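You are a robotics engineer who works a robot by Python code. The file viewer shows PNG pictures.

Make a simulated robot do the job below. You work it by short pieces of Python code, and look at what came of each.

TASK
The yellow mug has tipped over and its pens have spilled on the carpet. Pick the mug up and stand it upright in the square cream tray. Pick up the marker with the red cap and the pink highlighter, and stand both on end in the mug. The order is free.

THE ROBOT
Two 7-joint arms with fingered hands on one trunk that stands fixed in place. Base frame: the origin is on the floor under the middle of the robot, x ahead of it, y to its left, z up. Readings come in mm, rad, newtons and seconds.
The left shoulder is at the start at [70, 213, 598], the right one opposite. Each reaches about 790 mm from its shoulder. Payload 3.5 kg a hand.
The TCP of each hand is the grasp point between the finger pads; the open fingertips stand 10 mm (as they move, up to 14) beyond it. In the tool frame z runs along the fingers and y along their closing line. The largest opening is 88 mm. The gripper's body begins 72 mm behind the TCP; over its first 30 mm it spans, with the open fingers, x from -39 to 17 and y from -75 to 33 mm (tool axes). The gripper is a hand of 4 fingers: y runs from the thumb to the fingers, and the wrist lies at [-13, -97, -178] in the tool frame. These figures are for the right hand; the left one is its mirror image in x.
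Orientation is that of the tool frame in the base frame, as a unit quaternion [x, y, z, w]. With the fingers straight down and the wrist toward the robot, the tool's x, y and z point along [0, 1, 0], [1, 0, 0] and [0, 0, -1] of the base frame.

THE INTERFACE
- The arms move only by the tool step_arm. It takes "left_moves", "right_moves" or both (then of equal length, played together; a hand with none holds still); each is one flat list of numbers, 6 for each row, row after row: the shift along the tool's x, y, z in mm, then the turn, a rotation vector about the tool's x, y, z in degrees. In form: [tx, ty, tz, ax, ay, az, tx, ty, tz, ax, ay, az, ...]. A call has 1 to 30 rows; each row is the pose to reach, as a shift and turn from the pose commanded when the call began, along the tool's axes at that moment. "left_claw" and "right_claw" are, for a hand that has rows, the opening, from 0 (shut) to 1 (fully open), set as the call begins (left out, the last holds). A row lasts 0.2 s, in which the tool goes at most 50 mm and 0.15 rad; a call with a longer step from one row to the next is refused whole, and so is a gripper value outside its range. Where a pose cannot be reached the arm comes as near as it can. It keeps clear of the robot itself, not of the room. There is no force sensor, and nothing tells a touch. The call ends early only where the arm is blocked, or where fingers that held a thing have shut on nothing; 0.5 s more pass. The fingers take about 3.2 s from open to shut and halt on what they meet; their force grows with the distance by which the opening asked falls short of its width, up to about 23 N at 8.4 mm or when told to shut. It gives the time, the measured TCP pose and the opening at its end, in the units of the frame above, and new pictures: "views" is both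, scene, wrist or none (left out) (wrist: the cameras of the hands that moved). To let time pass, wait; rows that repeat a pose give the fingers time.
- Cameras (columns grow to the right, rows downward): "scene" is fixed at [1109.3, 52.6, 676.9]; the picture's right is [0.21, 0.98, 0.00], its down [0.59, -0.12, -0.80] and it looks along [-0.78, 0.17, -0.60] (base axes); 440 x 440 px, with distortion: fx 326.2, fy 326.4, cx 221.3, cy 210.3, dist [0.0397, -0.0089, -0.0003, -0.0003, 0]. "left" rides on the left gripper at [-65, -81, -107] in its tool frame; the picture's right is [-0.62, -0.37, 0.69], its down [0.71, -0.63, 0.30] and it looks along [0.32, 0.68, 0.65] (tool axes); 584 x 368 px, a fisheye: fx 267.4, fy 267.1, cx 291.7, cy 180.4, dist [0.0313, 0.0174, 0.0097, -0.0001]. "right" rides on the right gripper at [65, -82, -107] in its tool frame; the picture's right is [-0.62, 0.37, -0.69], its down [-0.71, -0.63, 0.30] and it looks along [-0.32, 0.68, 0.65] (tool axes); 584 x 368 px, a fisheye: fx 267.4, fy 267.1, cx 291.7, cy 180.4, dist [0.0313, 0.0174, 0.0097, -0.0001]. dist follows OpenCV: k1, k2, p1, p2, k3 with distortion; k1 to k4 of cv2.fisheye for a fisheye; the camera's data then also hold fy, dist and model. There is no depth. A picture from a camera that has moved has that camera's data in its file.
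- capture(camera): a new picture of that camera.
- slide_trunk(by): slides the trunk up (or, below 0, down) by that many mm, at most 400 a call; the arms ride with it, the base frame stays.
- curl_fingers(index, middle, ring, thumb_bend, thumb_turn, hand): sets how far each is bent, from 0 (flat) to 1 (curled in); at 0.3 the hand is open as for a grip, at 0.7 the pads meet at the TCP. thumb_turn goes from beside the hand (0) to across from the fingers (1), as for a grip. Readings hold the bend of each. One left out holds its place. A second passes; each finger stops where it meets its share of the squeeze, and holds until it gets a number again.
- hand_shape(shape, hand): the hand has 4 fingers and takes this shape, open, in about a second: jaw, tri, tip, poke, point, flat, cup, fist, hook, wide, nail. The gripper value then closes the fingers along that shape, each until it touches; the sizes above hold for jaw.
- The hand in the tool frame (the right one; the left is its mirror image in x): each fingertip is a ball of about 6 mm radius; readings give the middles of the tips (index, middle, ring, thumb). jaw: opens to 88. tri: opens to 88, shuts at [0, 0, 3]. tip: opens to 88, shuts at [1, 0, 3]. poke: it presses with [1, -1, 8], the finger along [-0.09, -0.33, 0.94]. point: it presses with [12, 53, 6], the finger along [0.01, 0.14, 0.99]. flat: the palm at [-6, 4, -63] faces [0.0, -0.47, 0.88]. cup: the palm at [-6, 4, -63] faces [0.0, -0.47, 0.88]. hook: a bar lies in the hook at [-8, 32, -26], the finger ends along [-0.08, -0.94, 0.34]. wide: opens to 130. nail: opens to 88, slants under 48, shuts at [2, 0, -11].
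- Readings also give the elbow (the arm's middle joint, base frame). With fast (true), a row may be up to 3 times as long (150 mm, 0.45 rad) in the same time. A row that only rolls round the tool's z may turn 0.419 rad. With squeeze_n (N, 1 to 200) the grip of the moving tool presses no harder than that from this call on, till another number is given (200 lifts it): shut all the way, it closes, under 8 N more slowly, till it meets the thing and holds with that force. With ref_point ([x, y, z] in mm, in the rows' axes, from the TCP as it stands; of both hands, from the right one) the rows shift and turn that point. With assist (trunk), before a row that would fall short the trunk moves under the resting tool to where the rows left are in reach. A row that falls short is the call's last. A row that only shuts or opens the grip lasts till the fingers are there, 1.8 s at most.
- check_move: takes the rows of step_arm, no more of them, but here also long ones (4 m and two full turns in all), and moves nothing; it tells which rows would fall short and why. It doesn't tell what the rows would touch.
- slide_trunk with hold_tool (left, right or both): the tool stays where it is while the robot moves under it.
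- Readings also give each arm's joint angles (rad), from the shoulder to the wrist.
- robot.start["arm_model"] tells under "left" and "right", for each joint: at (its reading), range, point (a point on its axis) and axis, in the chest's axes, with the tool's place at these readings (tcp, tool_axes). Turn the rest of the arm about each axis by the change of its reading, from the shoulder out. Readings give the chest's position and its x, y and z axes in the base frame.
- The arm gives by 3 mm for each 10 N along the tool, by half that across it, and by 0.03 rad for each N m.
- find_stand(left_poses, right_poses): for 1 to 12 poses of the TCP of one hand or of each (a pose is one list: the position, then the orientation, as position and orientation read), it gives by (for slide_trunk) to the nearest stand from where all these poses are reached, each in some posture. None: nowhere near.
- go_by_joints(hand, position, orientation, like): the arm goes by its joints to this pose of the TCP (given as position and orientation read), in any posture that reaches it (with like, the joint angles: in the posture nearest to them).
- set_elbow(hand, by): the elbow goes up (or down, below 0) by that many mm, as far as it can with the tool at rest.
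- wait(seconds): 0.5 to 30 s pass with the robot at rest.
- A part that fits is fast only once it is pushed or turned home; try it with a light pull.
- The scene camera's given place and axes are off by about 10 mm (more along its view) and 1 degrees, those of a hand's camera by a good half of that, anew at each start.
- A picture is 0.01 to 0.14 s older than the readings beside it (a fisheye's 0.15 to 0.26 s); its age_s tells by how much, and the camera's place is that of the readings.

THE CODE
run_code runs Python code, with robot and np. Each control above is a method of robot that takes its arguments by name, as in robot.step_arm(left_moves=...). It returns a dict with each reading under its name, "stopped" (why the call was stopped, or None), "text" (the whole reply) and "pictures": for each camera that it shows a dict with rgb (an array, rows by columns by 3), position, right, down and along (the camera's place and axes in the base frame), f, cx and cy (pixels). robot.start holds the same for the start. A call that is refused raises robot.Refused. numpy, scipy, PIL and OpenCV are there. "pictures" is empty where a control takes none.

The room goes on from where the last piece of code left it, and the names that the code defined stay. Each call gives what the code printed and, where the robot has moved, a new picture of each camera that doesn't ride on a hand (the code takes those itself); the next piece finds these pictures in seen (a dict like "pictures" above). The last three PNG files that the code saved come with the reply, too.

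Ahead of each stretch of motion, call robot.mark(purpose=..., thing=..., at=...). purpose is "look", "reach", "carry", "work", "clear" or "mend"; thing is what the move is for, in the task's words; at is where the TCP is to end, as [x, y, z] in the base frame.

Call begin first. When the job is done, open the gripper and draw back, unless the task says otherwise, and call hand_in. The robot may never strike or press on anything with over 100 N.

Request:
begin()

```text
The code runs in /workdir/runs/start0.
clock: 0.0
left_position: [278.3, 400.5, 346.3]
left_orientation: [0.707, 0.707, -0.001, 0.0]
left_width: 87.7
left_shape: jaw
left_bend: [0.3, 0.3, 0.3, 0.3, 0.97]
left_fingertips: [[-5.2, 47.8, 1.8], [8.6, 49.9, 2.5], [23.1, 50.2, 0.0], [-0.3, -50.3, 1.1]]
left_joint angles: [2.407, 0.487, -1.23, 2.51, -1.173, 0.236, -1.349]
left_elbow: [242.8, 375.2, 773.6]
right_position: [488.1, 32.5, 380.3]
right_orientation: [0.707, 0.707, -0.001, 0.0]
right_width: 87.5
right_shape: jaw
right_bend: [0.3, 0.3, 0.3, 0.3, 0.97]
right_fingertips: [[5.0, 49.2, 2.3], [-9.1, 50.6, 2.4], [-22.8, 49.7, 0.5], [0.3, -50.1, 1.0]]
right_joint angles: [2.22, -0.141, 0.915, 1.806, 0.927, 0.141, 0.328]
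right_elbow: [308.5, -150.8, 757.0]
trunk travel left (down, up): [-161.0, 679.0]
chest position: [2.3, -0.0, 597.1]
chest axes: [[1.0, -0.0002, -0.0025], [0.0002, 1.0, -0.0017], [0.0025, 0.0017, 1.0]]
at 0 s; pictures: scene
```

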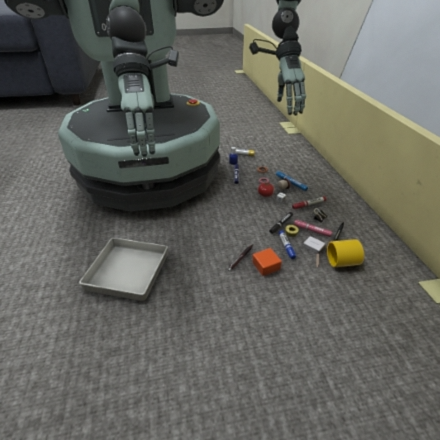

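```python
import numpy as np, cv2
from PIL import Image
print(robot.start.keys())
print(robot.start['arm_model'])
s=robot.capture(camera='scene')
p=s['pictures']['scene']
print({k:v for k,v in p.items() if k!='rgb'})
S0=p
im=Image.fromarray(p['rgb'])
im.crop((210,130,390,310)).resize((1080,1080),Image.BICUBIC).save('a.png')
l=robot.capture(camera='left')['pictures']['left']; r=robot.capture(camera='right')['pictures']['right']
L0=l;R0=r
print({k:v for k,v in l.items() if k!='rgb'})
Image.fromarray(l['rgb']).resize((1168,736),Image.BICUBIC).save('l.png')
Image.fromarray(r['rgb']).resize((1168,736),Image.BICUBIC).save('r.png')
```

```text
dict_keys(['stopped', 'text', 'clock', 'left_position', 'left_orientation', 'left_width', 'left_shape', 'left_bend', 'left_fingertips', 'left_joint angles', 'left_elbow', 'right_position', 'right_orientation', 'right_width', 'right_shape', 'right_bend', 'right_fingertips', 'right_joint angles', 'right_elbow', 'trunk travel left (down, up)', 'chest position', 'chest axes', 'pictures', 'arm_model'])
{'left': {'at': [2.40751, 0.48677, -1.23081, 2.50961, -1.17269, 0.23544, -1.34949], 'range': [[-1.15192, 2.96706], [-0.40143, 2.56563], [-2.56563, 2.56563], [0.03491, 2.51327], [-1.46608, 1.46608], [-2.00713, 2.00713], [-3.00197, 3.00197]], 'point': [[68.5, 144.4, 0.6], [68.5, 211.9, 0.7], [120.7, 253.2, 59.0], [241.4, 373.7, 179.1], [138.7, 426.9, -12.1], [178.3, 410.6, -70.4], [211.6, 410.7, -114.2]], 'axis': [[0.0, -1.0, -0.0017], [-0.7441, -0.0011, 0.668], [-0.5904, -0.4667, -0.6585], [-0.8058, 0.2939, 0.5142], [0.3113, 0.9487, -0.0545], [0.7768, -0.221, 0.5897], [-0.605, -0.0017, 0.7962]], 'slides': [False, False, False, False, False, False, False], 'tcp': [275.9, 398.4, -247.9], 'tool_axes': [[0.0002, 1.0, 0.0023], [1.0, -0.0002, 0.004],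 [0.004, 0.0023, -1.0]]}, 'right': {'at': [2.22006, -0.1405, 0.91455, 1.80607, 0.9266, 0.1419, 0.32795], 'range': [[-1.15192, 2.96706], [-0.40143, 2.56563], [-2.56563, 2.56563], [0.03491, 2.51327], [-1.46608, 1.46608], [-2.00713, 2.00713], [-3.00197, 3.00197]], 'point': [[68.5, -146.4, 0.1], [68.5, -213.9, 0.0], [138.2, -201.6, 53.2], [308.9, -150.1, 161.4], [353.1, 21.1, 24.8], [388.7, 18.0, -38.1], [422.0, 18.1, -81.8]], 'axis': [[0.0, -1.0, -0.0017], [0.6067, 0.0013, -0.7949], [0.7871, 0.1391, 0.6009], [-0.5486, 0.6032, 0.579], [-0.8311, -0.3182, -0.456], [0.2569, -0.947, 0.1927], [0.6057, 0.0024, -0.7957]], 'slides': [False, False, False, False, False, False, False], 'tcp': [486.5, 31.1, -215.4], 'tool_axes': [[-0.0006, 1.0, 0.0025], [1.0, 0.0006, 0.0049], [0.0049, 0.0025, -1.0]]}}
{'position': array([1109.3,   52.6,  676.9]), 'right': array([0.2067, 0.9784, 0.    ]), 'down': array([ 0.5874, -0.1241, -0.7997]), 'along': array([-0.7825,  0.1653, -0.6003]), 'f': 326.2, 'cx': 221.3, 'cy': 210.3, 'fy': 326.4, 'dist': array([ 0.0397, -0.0089, -0.0003, -0.0003,  0.    ]), 'model': 'radial', 'age_s': 0.077}
{'position': array([197.6, 333.7, 453.4]), 'right': array([-0.3684, -0.6212, -0.6917]), 'down': array([-0.6302,  0.7138, -0.3053]), 'along': array([ 0.6834,  0.3234, -0.6545]), 'f': 267.4, 'cx': 291.7, 'cy': 180.4, 'fy': 267.1, 'dist': array([ 0.0313,  0.0174,  0.0097, -0.0001]), 'model': 'fisheye', 'age_s': 0.227}
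at 0 s; pictures: a.png, l.png, r.png
```

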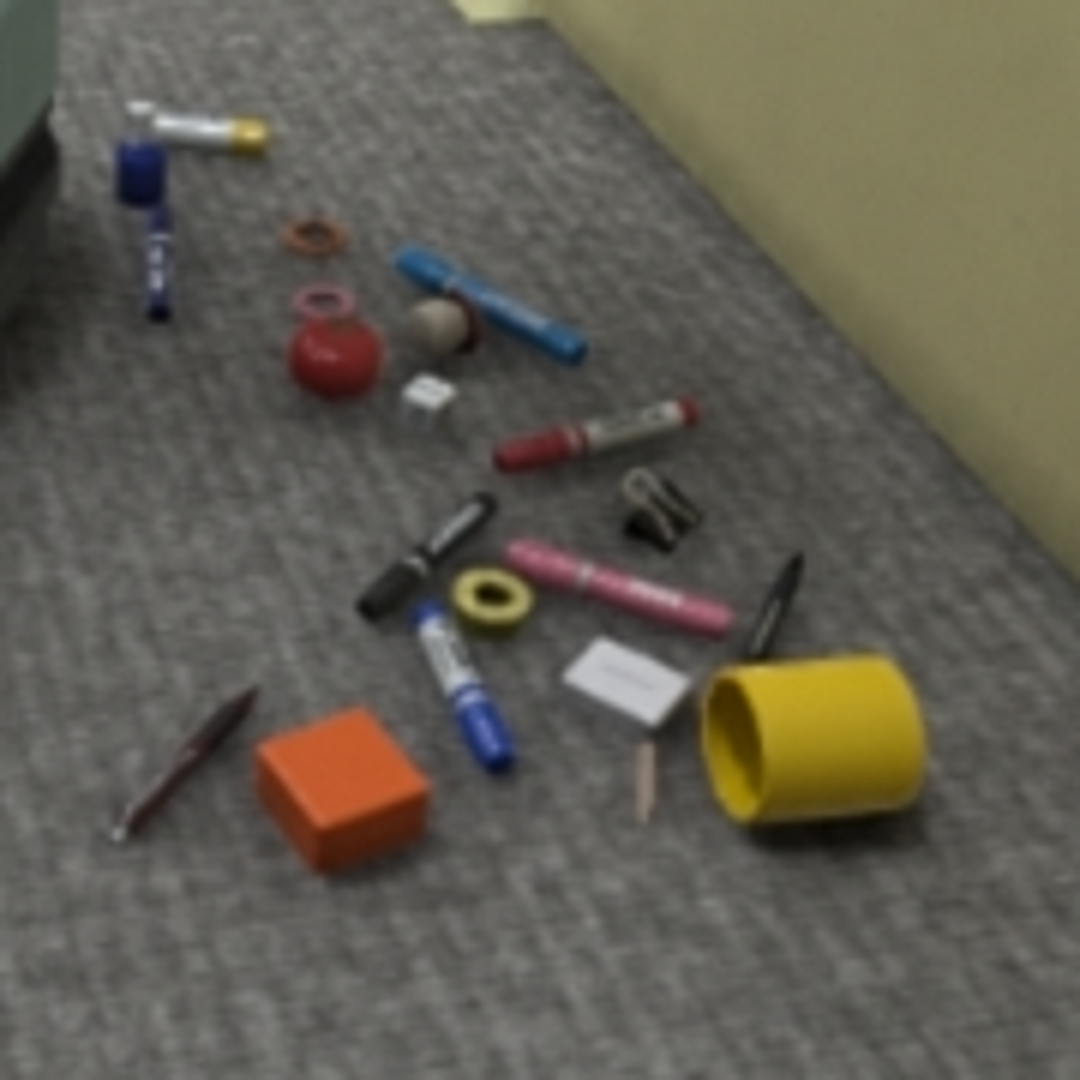

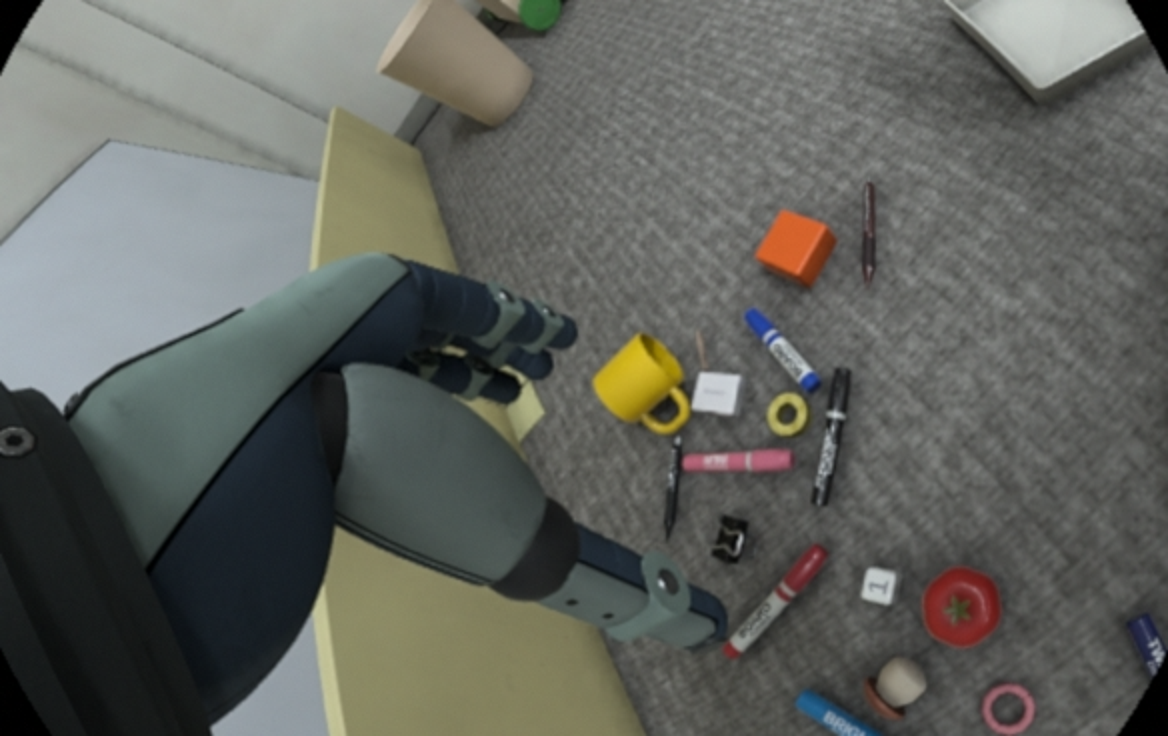

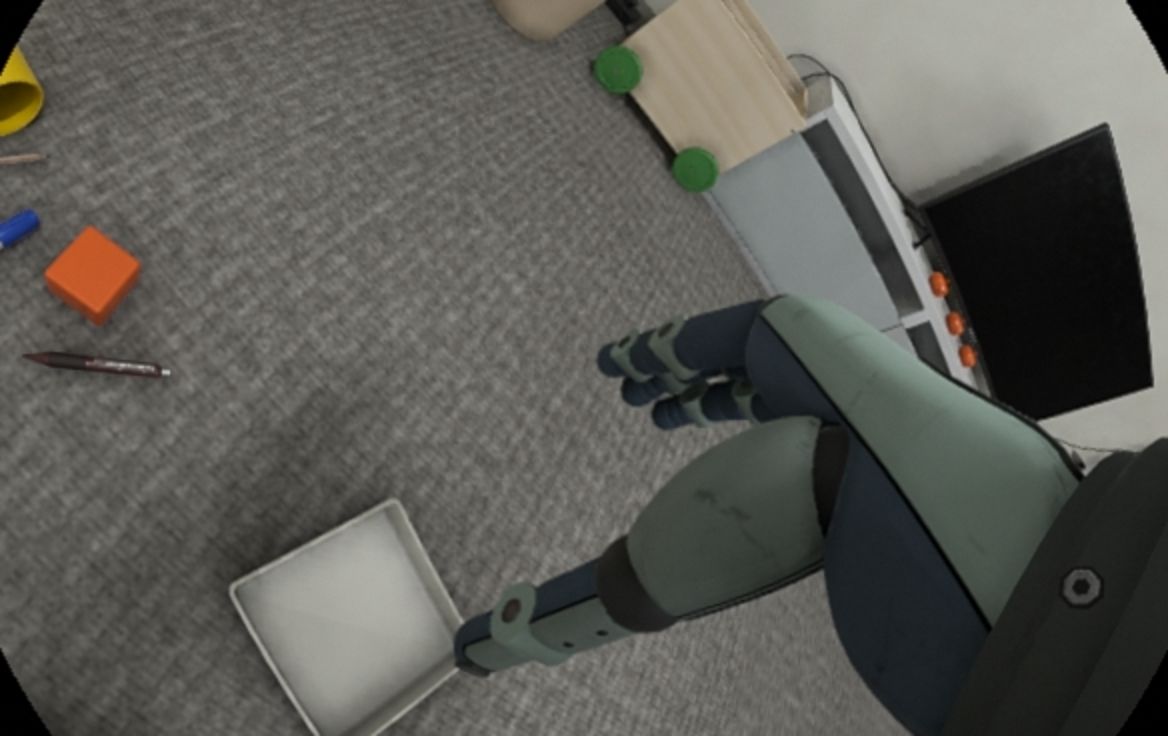

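```python
from scipy.spatial.transform import Rotation as Rot, Slerp
def K(p): return np.array([[p['f'],0,p['cx']],[0,p['fy'],p['cy']],[0,0,1.]])
def CR(p): return np.array([p['right'],p['down'],p['along']]).T
def ray(p,u,v):
    pts=np.array([[[u,v]]],float)
    if p['model']=='fisheye':
        xd=(u-p['cx'])/p['f']; yd=(v-p['cy'])/p['fy']; rd=np.hypot(xd,yd); k=p['dist']; th=rd
        for _ in range(30):
            th=th-(th*(1+k[0]*th**2+k[1]*th**4+k[2]*th**6+k[3]*th**8)-rd)/(1+3*k[0]*th**2+5*k[1]*th**4+7*k[2]*th**6+9*k[3]*th**8)
        d=np.array([np.sin(th)*xd/rd,np.sin(th)*yd/rd,np.cos(th)])
    else:
        x=cv2.undistortPoints(pts,K(p),np.array(p['dist']))[0,0]; d=np.array([x[0],x[1],1.])
    d=CR(p)@d
    return d/np.linalg.norm(d)
def hit(p,u,v,z=0):
    d=ray(p,u,v); o=np.array(p['position']); return o+d*(z-o[2])/d[2]
def proj(p,P):
    P=np.atleast_2d(np.array(P,float)); X=(P-np.array(p['position']))@CR(p)
    k=p['dist']
    if p['model']=='fisheye':
        r=np.hypot(X[:,0],X[:,1]); th=np.arctan2(r,X[:,2]); td=th*(1+k[0]*th**2+k[1]*th**4+k[2]*th**6+k[3]*th**8)
        return np.c_[p['cx']+p['f']*td*X[:,0]/r,p['cy']+p['fy']*td*X[:,1]/r]
    x=X[:,0]/X[:,2];y=X[:,1]/X[:,2];r2=x*x+y*y;g=1+k[0]*r2+k[1]*r2**2+k[4]*r2**3
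    xd=x*g+2*k[2]*x*y+k[3]*(r2+2*x*x); yd=y*g+k[2]*(r2+2*y*y)+2*k[3]*x*y
    return np.c_[p['cx']+p['f']*xd,p['cy']+p['fy']*yd]
def tri(obs):
    A=np.zeros((3,3));b=np.zeros(3)
    for p,u,v in obs:
        d=ray(p,u,v);M=np.eye(3)-np.outer(d,d);A+=M;b+=M@np.array(p['position'])
    X=np.linalg.solve(A,b)
    return X,[np.linalg.norm(np.cross(X-p['position'],ray(p,u,v))) for p,u,v in obs]
def crop(p,box,sc,name,marks=None,lines=None,grid=10):
    x0,y0,x1,y1=box
    im=cv2.resize(p['rgb'][y0:y1,x0:x1],None,fx=sc,fy=sc,interpolation=cv2.INTER_CUBIC).copy()
    f=lambda q:(int(round((q[0]-x0+.5)*sc)),int(round((q[1]-y0+.5)*sc)))
    if grid:
        for x in range((x0//grid+1)*grid,x1,grid):
            X=f((x,0))[0]; cv2.line(im,(X,0),(X,8),(0,255,255),1); cv2.putText(im,str(x),(X-12,20),0,0.4,(0,255,255),1)
        for y in range((y0//grid+1)*grid,y1,grid):
            Y=f((0,y))[1]; cv2.line(im,(0,Y),(8,Y),(0,255,255),1); cv2.putText(im,str(y),(10,Y+4),0,0.4,(0,255,255),1)
    if marks is not None:
        for q in proj(p,marks): cv2.circle(im,f(q),3,(0,255,0),-1)
    if lines is not None:
        for L in lines:
            q=proj(p,L); cv2.polylines(im,[np.array([f(a) for a in q])],False,(0,255,255),1)
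    Image.fromarray(im).save(name)
np.set_printoptions(precision=1,suppress=True)
def sc(x,y): return (210+x/6-.5,130+y/6-.5)
def hc(x,y): return (x/2-.5,y/2-.5)
for n,a,b in [('red cap',(497,461),(822,549)),('red end',(696,408),(728,654)),('pink cap',(508,551),(793,460)),('pink end',(731,622),(684,463)),('tape',(492,594),(787,414)),('card',(628,680),(717,393)),('blue cap',(503,768),(750,313)),('pen tip',(257,688),(868,285)),('pen end',(115,838),(870,182)),('die',(430,390),(879,586)),('black pen',(801,553),(668,540))]:
    X,e=tri([(S0,*sc(*a)),(L0,*hc(*b))]); print(n,X,np.array(e),hit(S0,*sc(*a),8),hit(L0,*hc(*b),8))
crop(S0,(70,225,180,310),9,'a.png')
crop(S0,(315,225,375,280),16,'b.png')
crop(L0,(285,155,365,240),12,'l.png')
```

```text
red cap [298.3 455.4  32.5] [10.1 10.1] [265.9 482.4   8. ] [300.9 451.7   8. ]
red end [275.6 581.4  30.2] [14.5 14.5] [239.9 618.6   8. ] [275.7 577.3   8. ]
pink cap [373.6 430.9  32. ] [10.6 10.6] [345.2 457.    8. ] [379.6 425.4   8. ]
pink end [449.2 517.9  29.3] [11.3 11.3] [424.1 547.3   8. ] [456.5 514.6   8. ]
tape [407.3 408.8  34.8] [10. 10.] [377.6 435.    8. ] [416.7 403.2   8. ]
card [478.3 449.1  30.7] [11.3 11.3] [454.5 476.3   8. ] [488.  443.4   8. ]
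blue cap [516.6 371.9  26.8] [9.7 9.7] [499.7 391.8   8. ] [526.4 363.9   8. ]
pen tip [439.9 277.7  27.6] [8.4 8.4] [422.1 292.9   8. ] [448.3 266.8   8. ]
pen end [515.3 192.4  21.6] [5.9 5.9] [505.4 200.9   8. ] [523.7 182.    8. ]
die [245.4 433.1  48.7] [10.8 10.8] [188.7 470.2   8. ] [246.9 431.3   8. ]
black pen [402.  580.5  23.6] [13.7 13.7] [379.3 610.9   8. ] [403.7 573.6   8. ]
at 0 s; pictures: a.png, b.png, l.png
```

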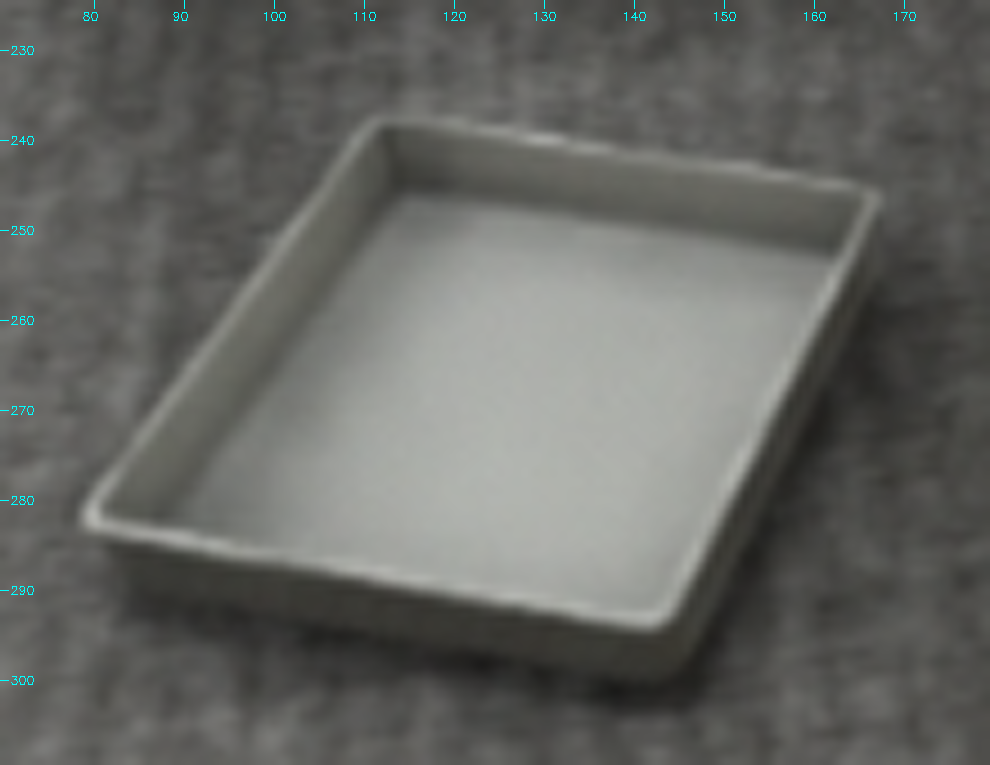

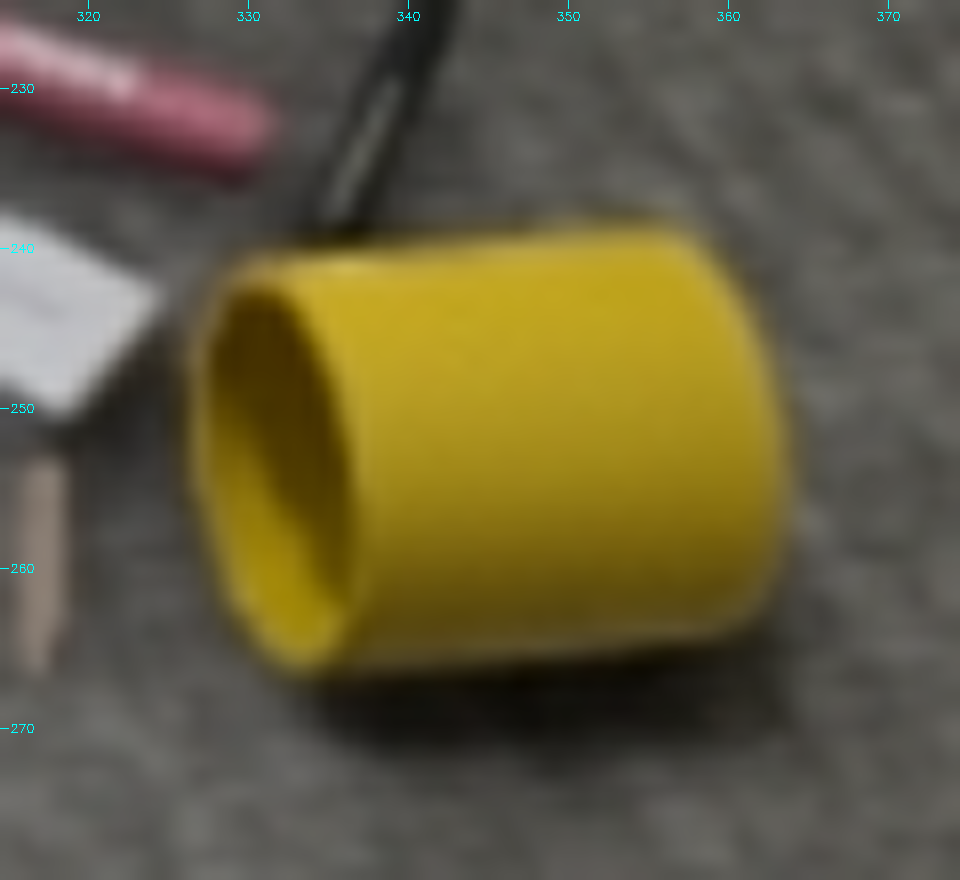

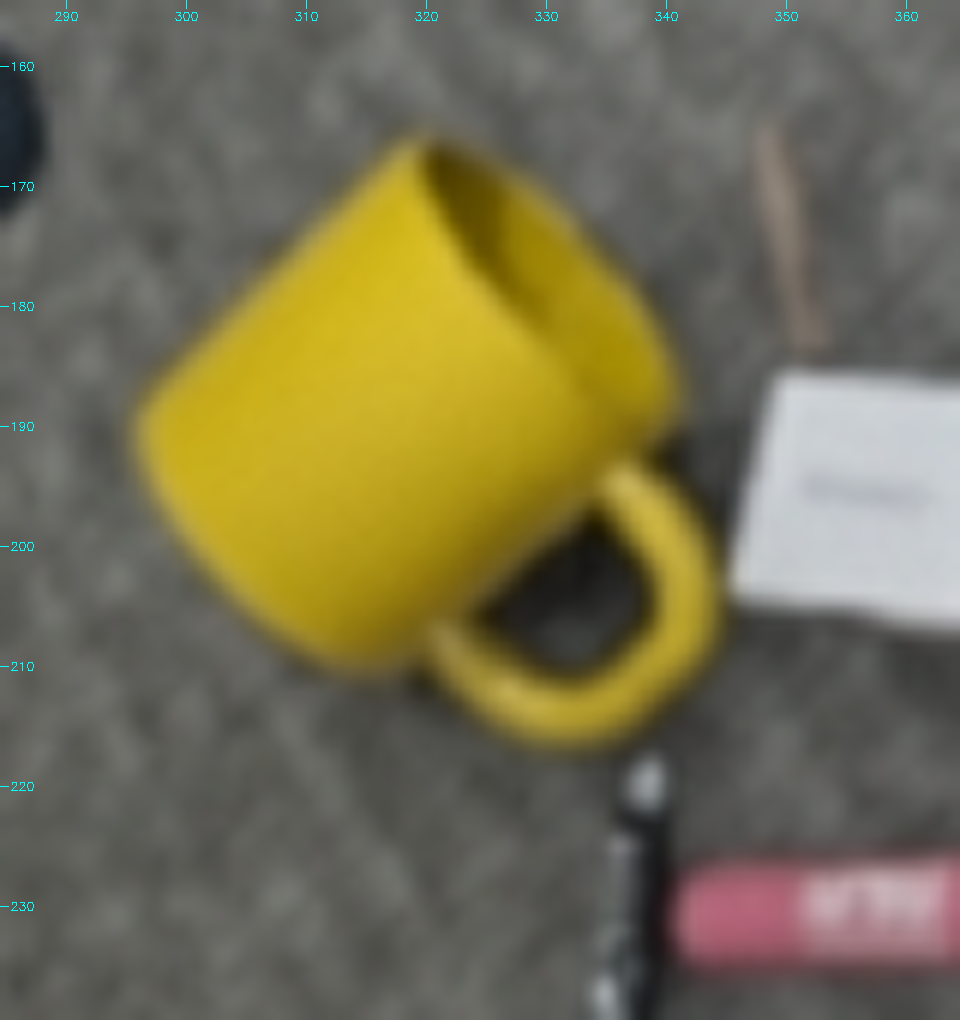

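```python
st=robot.start
def pose(r,h): return np.array(r[h+'_position'],float),Rot.from_quat(r[h+'_orientation']).as_matrix()
def tips(r,h):
    P,R=pose(r,h); return P+np.array(r[h+'_fingertips'])@R.T
crop(S0,(110,60,320,170),6,'a.png',marks=np.r_[tips(st,'left'),tips(st,'right')])
crop(L0,(220,130,390,340),5,'l.png',marks=tips(st,'left'))
crop(R0,(200,140,370,350),5,'r.png',marks=tips(st,'right'))
print(proj(S0,np.r_[tips(st,'left'),tips(st,'right')]),proj(L0,tips(st,'left')),proj(R0,tips(st,'right')))
```

```text
[[286.7 121. ]
 [291.8 121.1]
 [297.2 119.8]
 [276.  107.8]
 [151.6 160.5]
 [144.1 161.6]
 [136.5 161.2]
 [147.4 138.3]] [[276.4 174.8]
 [264.3 187.6]
 [249.7 200.6]
 [340.  313.1]] [[309.  172. ]
 [321.6 185.6]
 [334.5 199.3]
 [245.3 311.6]]
at 0 s; pictures: a.png, l.png, r.png
```

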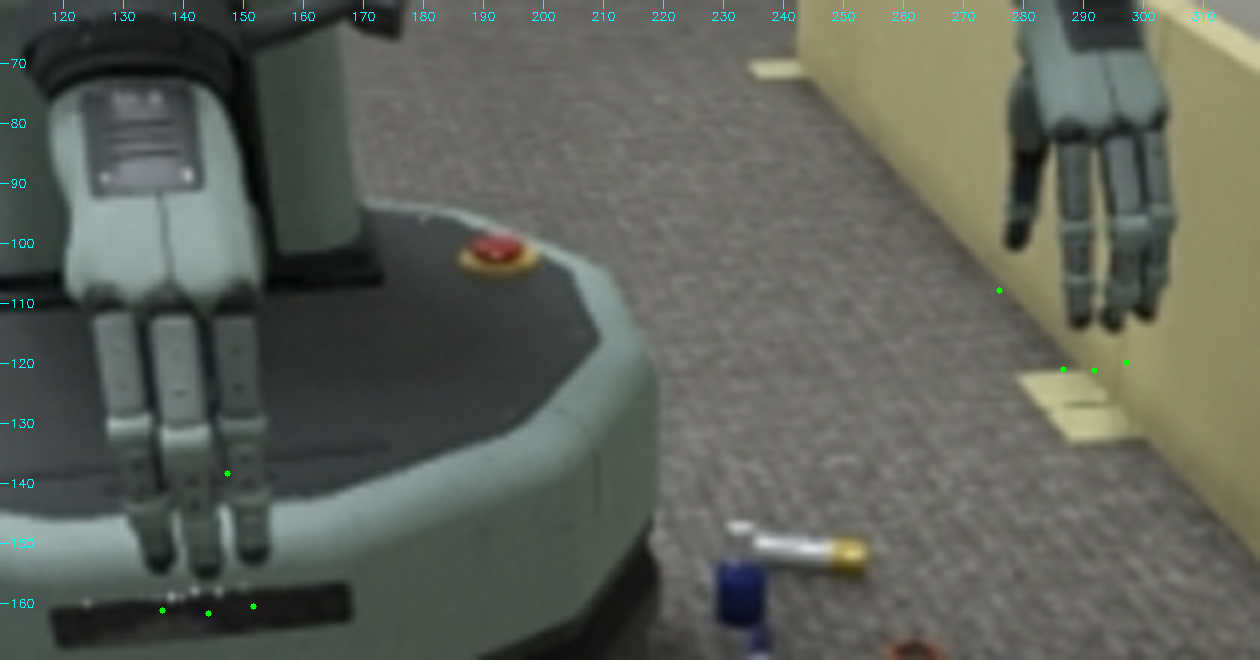

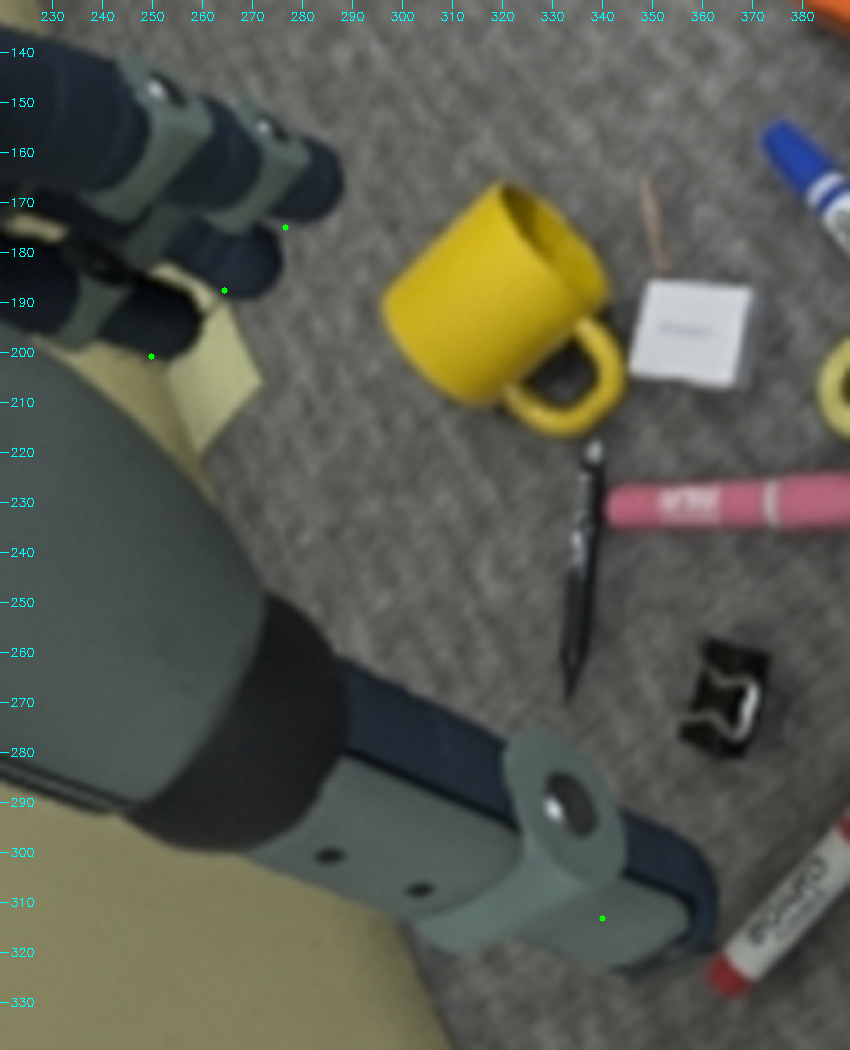

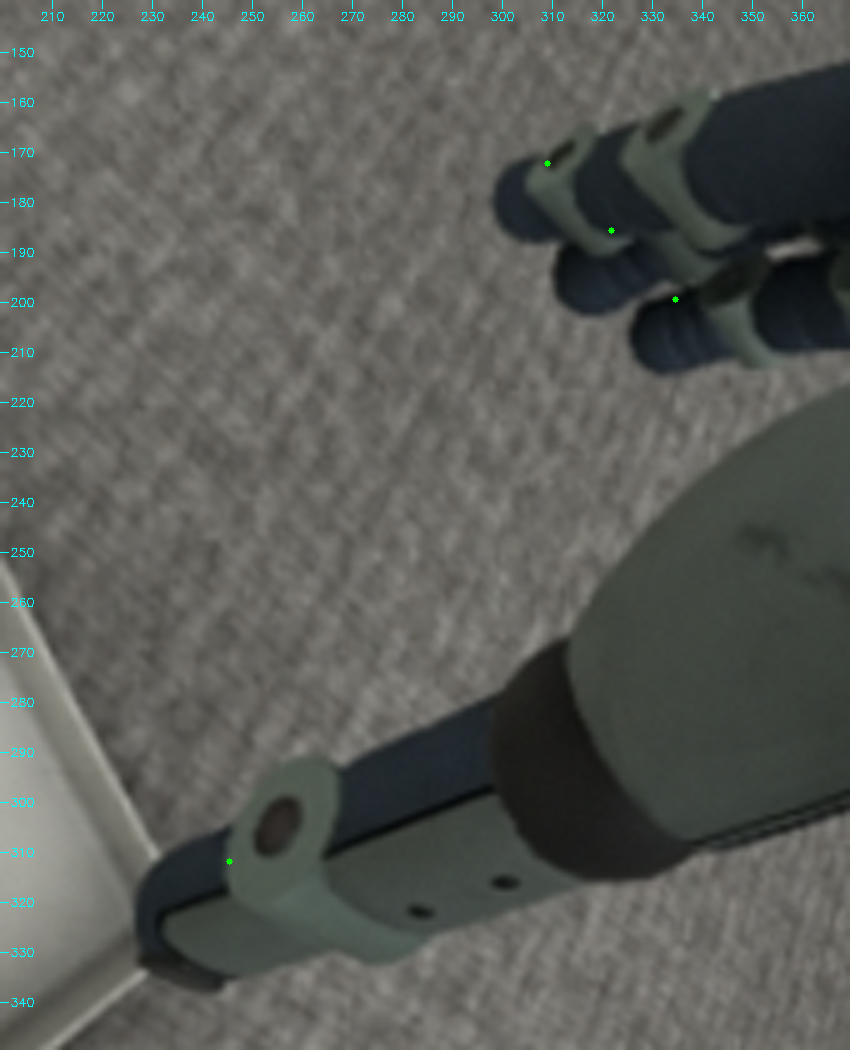

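```python
from scipy.optimize import least_squares
def adj(p,d):
    q=dict(p); C=CR(p); u,_,vt=np.linalg.svd(C); C=u@vt
    q['position']=np.array(p['position'])+C@d[:3]
    C2=C@Rot.from_rotvec(np.radians(d[3:])).as_matrix()
    q['right'],q['down'],q['along']=C2.T
    return q
# known points: (cam id, pic, 3D, uv, sigma)
known=[]
for X,uv in zip(np.r_[tips(st,'left'),tips(st,'right')[:3]],[(289.3,112),(295,112.3),(300.3,111),(278.7,99),(151.6,150.8),(143.7,152.7),(136.1,152)]): known.append((0,S0,X,uv,0.7))
for X,uv,sg in zip(tips(st,'left'),[(280,165.5),(268,181),(252,193),(350,308)],[1.5,1.5,1.5,3]): known.append((1,L0,X,uv,sg))
for X,uv,sg in zip(tips(st,'right'),[(306.5,179.5),(318.5,194),(334,206),(240,321)],[1.5,1.5,1.5,3]): known.append((2,R0,X,uv,sg))
feats=[] # (name,[(cam,pic,uv)],z,sz)
def F(n,s_,l_,r_,z,sz):
    o=[]
    if s_: o.append((0,S0,s_))
    if l_: o.append((1,L0,hc(*l_)))
    if r_: o.append((2,R0,hc(*r_)))
    feats.append((n,o,z,sz,0.8))
F('red cap',sc(499,461),(821,550),None,9,3)
F('red end',sc(694,409),(729,653),None,8,3)
F('pink cap',sc(510,552),(792,460),None,8,3)
F('pink end',sc(729,621),(685,463),None,8,3)
F('pink ring',sc(585,576),(748,461),None,12,4)
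F('tape',sc(492,594),(787,414),None,12,8)
F('card',sc(628,680),(716,394),None,15,15)
F('blue cap',sc(502,766),(751,314),(37,217),9,3)
F('pen tip',sc(257,688),(868,285),(23,356),5,2)
F('pen end',sc(115,838),(870,182),(170,373),5,2)
F('black pen',sc(801,553),(668,540),None,5,2)
F('die',sc(430,390),(878,586),None,25,15)
F('stick',sc(644,822),(698,330),(45,157),3,3)
F('box1',sc(360,706),(796,278),(45,277),30,20)
F('box2',sc(430,788),(756,257),(90,227),30,20)
F('box3',sc(322,830),(782,210),(140,264),30,20)
F('box4',sc(256,746),(827,227),(96,317),30,20)
F('tray1',(167,246.3),(1037,96),(232,588),30,20)
F('tray2',(143.2,294),(945,0),(395,500),30,20)
def BA(known,feats,x0=None,verbose=True):
    P0=[]
    c0=np.zeros(18) if x0 is None else x0
    for n,o,z,sz,sg in feats: P0.append(hit(adj(o[-1][1],c0[6*o[-1][0]:6*o[-1][0]+6]),*o[-1][2],z))
    def res(x):
        D=x[:18].reshape(3,6);P=x[18:].reshape(-1,3);cache={}
        def g(c,p):
            if id(p) not in cache: cache[id(p)]=adj(p,D[c])
            return cache[id(p)]
        r=[D[0]/[8,8,14,1,1,1],D[1]/[4,4,5,.5,.5,.5],D[2]/[4,4,5,.5,.5,.5]]
        for c,p,X,uv,sg in known: r.append((proj(g(c,p),X)[0]-uv)/sg)
        for (n,o,z,sz,sg),X in zip(feats,P):
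            for c,p,uv in o: r.append((proj(g(c,p),X)[0]-uv)/sg)
            r.append([(X[2]-z)/sz])
        return np.concatenate(r)
    s=least_squares(res,np.r_[c0,np.ravel(P0)],loss='soft_l1')
    D=s.x[:18].reshape(3,6);P=s.x[18:].reshape(-1,3)
    if verbose:
        print(np.round(D,2).tolist())
        for c,p,X,uv,sg in known: print(c,proj(adj(p,D[c]),X)[0]-uv,end=' ')
        print()
        for (n,o,z,sz,sg),X in zip(feats,P): print(n,X,[np.round(proj(adj(p,D[c]),X)[0]-uv,1).tolist() for c,p,uv in o])
    return D,P
D,P=BA(known,feats)
def ortho(p,x0,x1,y0,y1,res=1.0,z=0):
    xs=np.arange(x1,x0,-res);ys=np.arange(y1,y0,-res)
    X,Y=np.meshgrid(xs,ys,indexing='ij')
    uv=proj(p,np.c_[X.ravel(),Y.ravel(),np.full(X.size,z)]).astype(np.float32).reshape(*X.shape,2)
    return cv2.remap(p['rgb'],uv[...,0],uv[...,1],cv2.INTER_CUBIC)
for nm,p,c in [('a',S0,0),('l',L0,1),('r',R0,2)]:
    Image.fromarray(ortho(adj(p,D[c]),100,900,-300,900)).save(nm+'.png')
```

```text
[[5.12, 7.36, 8.81, -0.8, -0.65, 0.03], [-2.25, 4.6, 4.1, -0.24, -0.18, 0.2], [2.28, -4.62, 0.08, 0.15, -0.24, -0.09]]
0 [ 0.2 -0. ] 0 [-0.2 -0.2] 0 [-0.1 -0.3] 0 [ 0.1 -0.1] 0 [-0.   0.5] 0 [ 0.2 -0.3] 0 [ 0.2 -0. ] 1 [0.3 1.1] 1 [-0.2 -1. ] 1 [0.8 0.5] 1 [-1.8 -1.1] 2 [0.2 0.1] 2 [ 1. -1.] 2 [-1.7  0.6] 2 [ 1.7 -0.3] 
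red cap [300.1 460.8   8.4] [[0.3, -0.3], [0.1, -0.1]]
red end [275.8 585.    7.2] [[-0.5, 0.0], [-0.3, 0.0]]
pink cap [378.8 434.5   8.9] [[-0.1, 0.2], [-0.0, 0.1]]
pink end [453.  521.1   9.7] [[0.2, 0.2], [0.2, 0.1]]
pink ring [406.5 466.1  11.8] [[0.6, -0.2], [0.3, -0.1]]
tape [412.8 411.   13.6] [[-0.1, 0.1], [-0.1, 0.0]]
card [483.9 452.5  12.2] [[-0.1, 0.0], [-0.1, 0.0]]
blue cap [523.3 373.5   8.9] [[-0.2, 0.3], [-0.6, -0.2], [-0.3, 0.3]]
pen tip [445.8 279.2   6.4] [[-0.1, -0.3], [-0.5, 1.8], [1.0, 0.5]]
pen end [526.  190.8   4.4] [[-0.1, 0.2], [-0.6, -0.6], [-0.6, 0.3]]
black pen [404.7 584.3   4.6] [[-0.4, 0.0], [-0.3, 0.0]]
die [245.6 437.2  21.7] [[-0.1, -0.0], [-0.0, 0.0]]
stick [563.5 426.4   3.4] [[0.0, 0.1], [-0.0, -0.0], [-0.0, 0.0]]
box1 [494.4 314.3  30. ] [[0.2, 0.6], [1.4, -0.5], [-0.5, -0.6]]
box2 [548.7 327.3  31.2] [[-0.2, 0.1], [-0.2, 0.0], [-0.0, 0.1]]
box3 [562.5 273.7  31.9] [[-0.1, -0.2], [-0.0, 0.3], [0.3, -0.0]]
box4 [506.6 260.2  30.7] [[-0.1, -0.3], [0.5, 0.3], [0.4, -0.5]]
tray1 [430.4  36.3  25.5] [[0.3, 1.3], [0.6, -1.5], [-0.7, -0.2]]
tray2 [581.6 -30.7  30.2] [[-0.0, -0.3], [-0.1, 0.6], [0.4, 0.0]]
at 0 s; pictures: a.png, l.png, r.png
```

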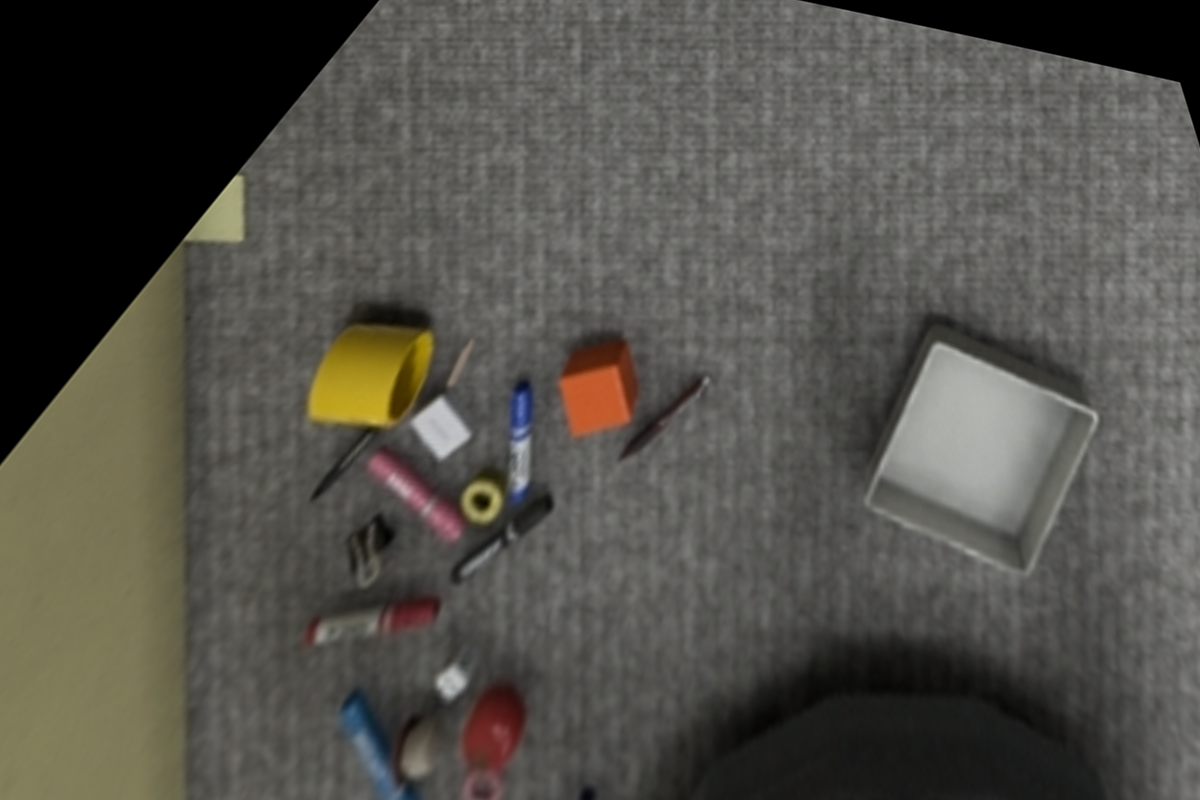

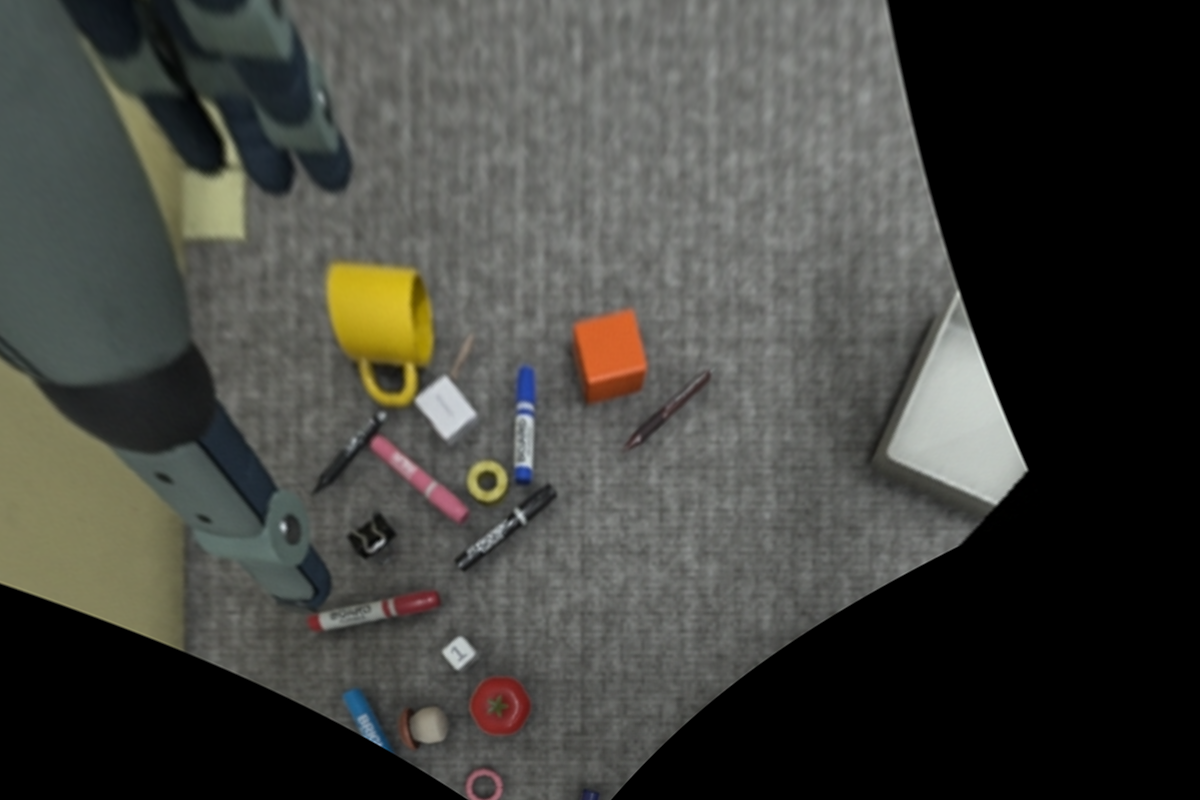

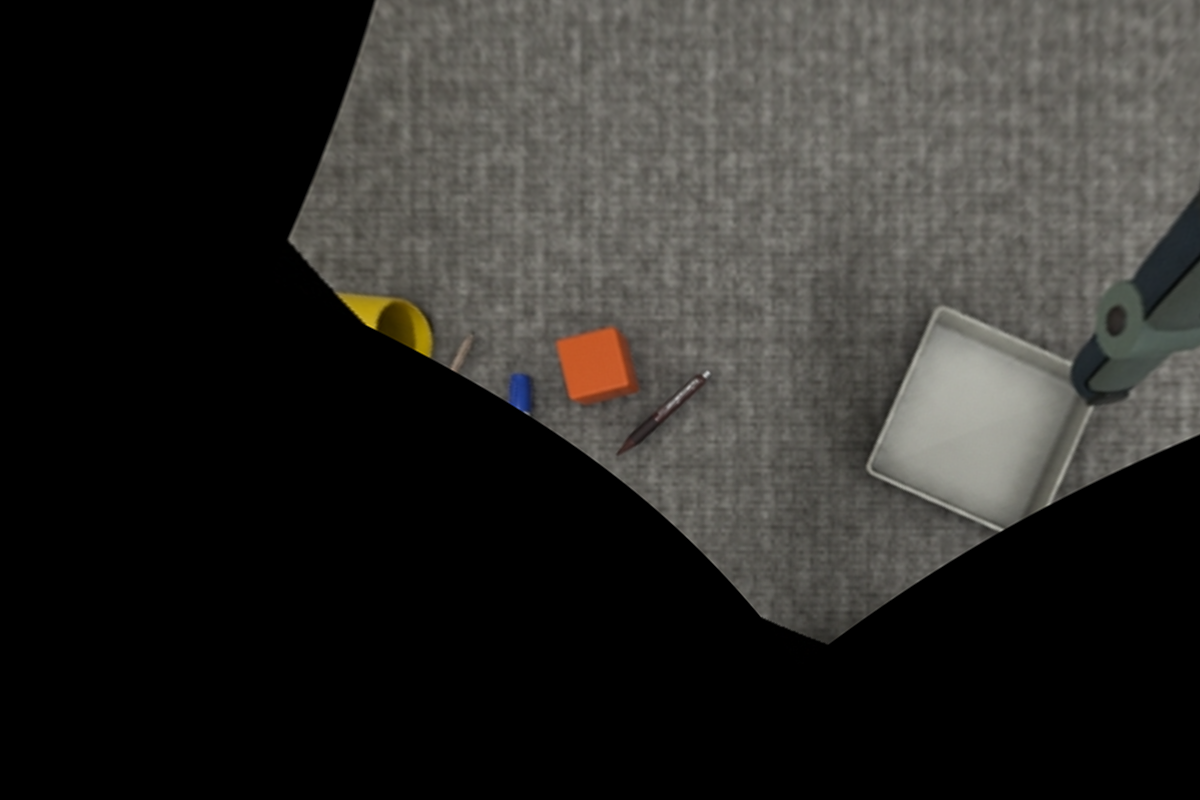

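```python
def carpet_matches(ca,pa,cb,pb,D,box,step=45,half=32,srch=10,thr=0.6,res=1.0,blur=1.5):
    x0,x1,y0,y1=box
    A=adj(pa,D[ca]);B=adj(pb,D[cb])
    oa=ortho(A,*box,res);ob=ortho(B,*box,res)
    def prep(o):
        f=o.astype(np.float32);g=f.mean(2)
        fb=cv2.GaussianBlur(f,(0,0),2)
        gb=fb.mean(2)
        ok=((fb.max(2)-fb.min(2))<0.14*gb+3)&(gb>45)&(gb<150)
        return cv2.GaussianBlur(g,(0,0),blur)-cv2.GaussianBlur(g,(0,0),7),ok
    ga,ka=prep(oa);gb,kb=prep(ob);out=[]
    m=half+srch
    for i in range(m,ga.shape[0]-m,step):
        for j in range(m,ga.shape[1]-m,step):
            if ka[i-half:i+half+1,j-half:j+half+1].mean()<0.999 or kb[i-half:i+half+1,j-half:j+half+1].mean()<0.999: continue
            t=ga[i-half:i+half+1,j-half:j+half+1]
            if np.abs(t).max()>22 or t.std()<1.5: continue
            c=cv2.matchTemplate(gb[i-m:i+m+1,j-m:j+m+1],t,cv2.TM_CCOEFF_NORMED)
            a,b=np.unravel_index(c.argmax(),c.shape)
            if c[a,b]<thr or a in(0,2*srch) or b in (0,2*srch): continue
            da=.5*(c[a-1,b]-c[a+1,b])/(c[a-1,b]-2*c[a,b]+c[a+1,b]);db=.5*(c[a,b-1]-c[a,b+1])/(c[a,b-1]-2*c[a,b]+c[a,b+1])
            Pa=np.array([x1-i*res,y1-j*res,0]);Pb=np.array([x1-(i+a+da-srch)*res,y1-(j+b+db-srch)*res,0])
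            out.append(('c',[(ca,pa,proj(A,Pa)[0]),(cb,pb,proj(B,Pb)[0])],0,0.3,0.4,Pa,Pb-Pa,c[a,b]))
    return out
cm=[]
for a,pa,b,pb in [(0,S0,1,L0),(0,S0,2,R0),(1,L0,2,R0)]:
    m=carpet_matches(a,pa,b,pb,D,(150,900,-300,700),step=60)
    print(len(m),np.mean([x[6] for x in m],0),np.std([x[6] for x in m],0))
    cm+=m[::max(1,len(m)//25)]
import time;t=time.time()
D,P=BA(known,feats+[c[:5] for c in cm],D.ravel(),verbose=False)
print(time.time()-t,np.round(D,2).tolist())
for f,X in zip(feats,P): print(f[0],X)
for c,p,X,uv,sg in known: print(c,proj(adj(p,D[c]),X)[0]-uv,end=' ')
```

```text
59 [-0.7 -0.6  0. ] [1.4 0.4 0. ]
60 [-0.1  0.9  0. ] [0.3 0.6 0. ]
46 [-0.2  1.4  0. ] [0.7 0.7 0. ]
24.154669284820557 [[4.33, 10.16, 10.55, -0.57, -0.56, 0.01], [-1.99, 4.6, 5.23, -0.26, -0.24, 0.38], [2.76, -4.86, -0.78, 0.03, -0.33, -0.09]]
red cap [300.2 461.6   9.3]
red end [276.1 585.6   8.4]
pink cap [378.5 435.3   9.9]
pink end [452.6 521.4  10.8]
pink ring [406.2 466.8  12.8]
tape [412.2 411.7  14.8]
card [483.2 453.   13.3]
blue cap [522.4 374.    9.1]
pen tip [444.9 279.9   6.6]
pen end [524.9 191.6   4.4]
black pen [404.7 584.8   5.3]
die [245.8 437.9  23.9]
stick [562.6 426.8   3.8]
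box1 [493.4 314.8  30.1]
box2 [547.8 327.9  31.3]
box3 [561.6 274.3  31.9]
box4 [505.6 260.9  30.6]
tray1 [429.2  36.9  25.7]
tray2 [580.5 -30.1  29.5]
0 [0.1 0.2] 0 [-0.3  0. ] 0 [-0.2 -0. ] 0 [-0.1  0.2] 0 [-0.3  0.2] 0 [-0.  -0.6] 0 [-0.1 -0.4] 1 [0.  0.9] 1 [-0.5 -1.1] 1 [0.5 0.6] 1 [-1.3 -0.3] 2 [-0.2 -0.1] 2 [ 0.5 -1.3] 2 [-2.1  0.3] 2 [ 1.4 -1.4]
at 0 s; pictures: none, as the robot has not moved
```

```python
Sa=adj(S0,D[0]);La=adj(L0,D[1]);Ra=adj(R0,D[2])
def ymask_contour(p,box,up=6):
    x0,y0,x1,y1=box
    f=cv2.resize(p['rgb'][y0:y1,x0:x1],None,fx=up,fy=up,interpolation=cv2.INTER_CUBIC).astype(float)
    y=((f[...,0]+f[...,1])/2-f[...,2])/((f[...,0]+f[...,1])/2+10)
    m=(y>0.45).astype(np.uint8)
    c=max(cv2.findContours(m,cv2.RETR_EXTERNAL,cv2.CHAIN_APPROX_NONE)[0],key=len)[:,0]
    return (c+.5)/up-.5+[x0,y0]
def cyl(c,a,r,h,n=60):
    a=a/np.linalg.norm(a);e=np.cross(a,[0.3,0.2,1]);e/=np.linalg.norm(e);f=np.cross(a,e);t=np.linspace(0,2*np.pi,n)[:,None]
    ring=r*(np.cos(t)*e+np.sin(t)*f)
    return [c+a*h/2+ring,c-a*h/2+ring]
def sil_res(p,rings,pts):
    h=cv2.convexHull(proj(p,np.vstack(rings)).astype(np.float32))
    return np.array([cv2.pointPolygonTest(h,(float(u),float(v)),True) for u,v in pts])
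cs=ymask_contour(S0,(315,225,375,280))[::6];cl=ymask_contour(L0,(285,155,365,240))[::6]
cl=cl[(cl[:,0]-320)*0.68+(cl[:,1]-207)*0.73<0.5]
def mres(x):
    a=np.array([np.cos(x[2]),np.sin(x[2]),0]);R=cyl(np.array([x[0],x[1],x[5]]),a,x[3],x[4])
    return np.r_[sil_res(Sa,R,cs),sil_res(La,R,cl)]
s=least_squares(mres,[555,510,-np.pi/2,36,80,36],diff_step=1e-3,loss='soft_l1',f_scale=0.3);x=s.x
print(x,np.degrees(x[2]),np.std(s.fun))
mugx=x
R=cyl(np.array([x[0],x[1],x[5]]),np.array([np.cos(x[2]),np.sin(x[2]),0]),x[3],x[4])
crop(Sa,(315,225,375,280),14,'b.png',lines=R);crop(La,(285,155,365,240),10,'l.png',lines=R)
for uv in [(111,237.5),(167,246.3),(143.2,294),(79,282)]: print(hit(Sa,*uv,28))
# barrier top edge at y=715
for uv in [(245,24),(350,85),(439,138)]:
    d=ray(Sa,*uv);o=Sa['position'];print(o+d*(725-o[1])/d[1])
print(hit(La,339,211,6),hit(La,335,193.5,22),hit(La,321,207,22))
Image.fromarray(S0['rgb']).resize((1100,1100),Image.BICUBIC).save('a.png')
```

```text
[553.9 504.   -1.7  35.4  68.4  32.2] -95.19348983305251 0.5500202771271228
[ 356.3 -118.    28. ]
[426.5  37.   28. ]
[579.5 -29.8  28. ]
[ 508.9 -184.4   28. ]
[-1374.5   725.    298.6]
[ 49.6 725.  309.2]
[478.9 725.  306.9]
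[495.4 505.    6. ] [522.3 484.6  22. ] [524.6 527.6  22. ]
at 0 s; pictures: b.png, l.png, a.png
```

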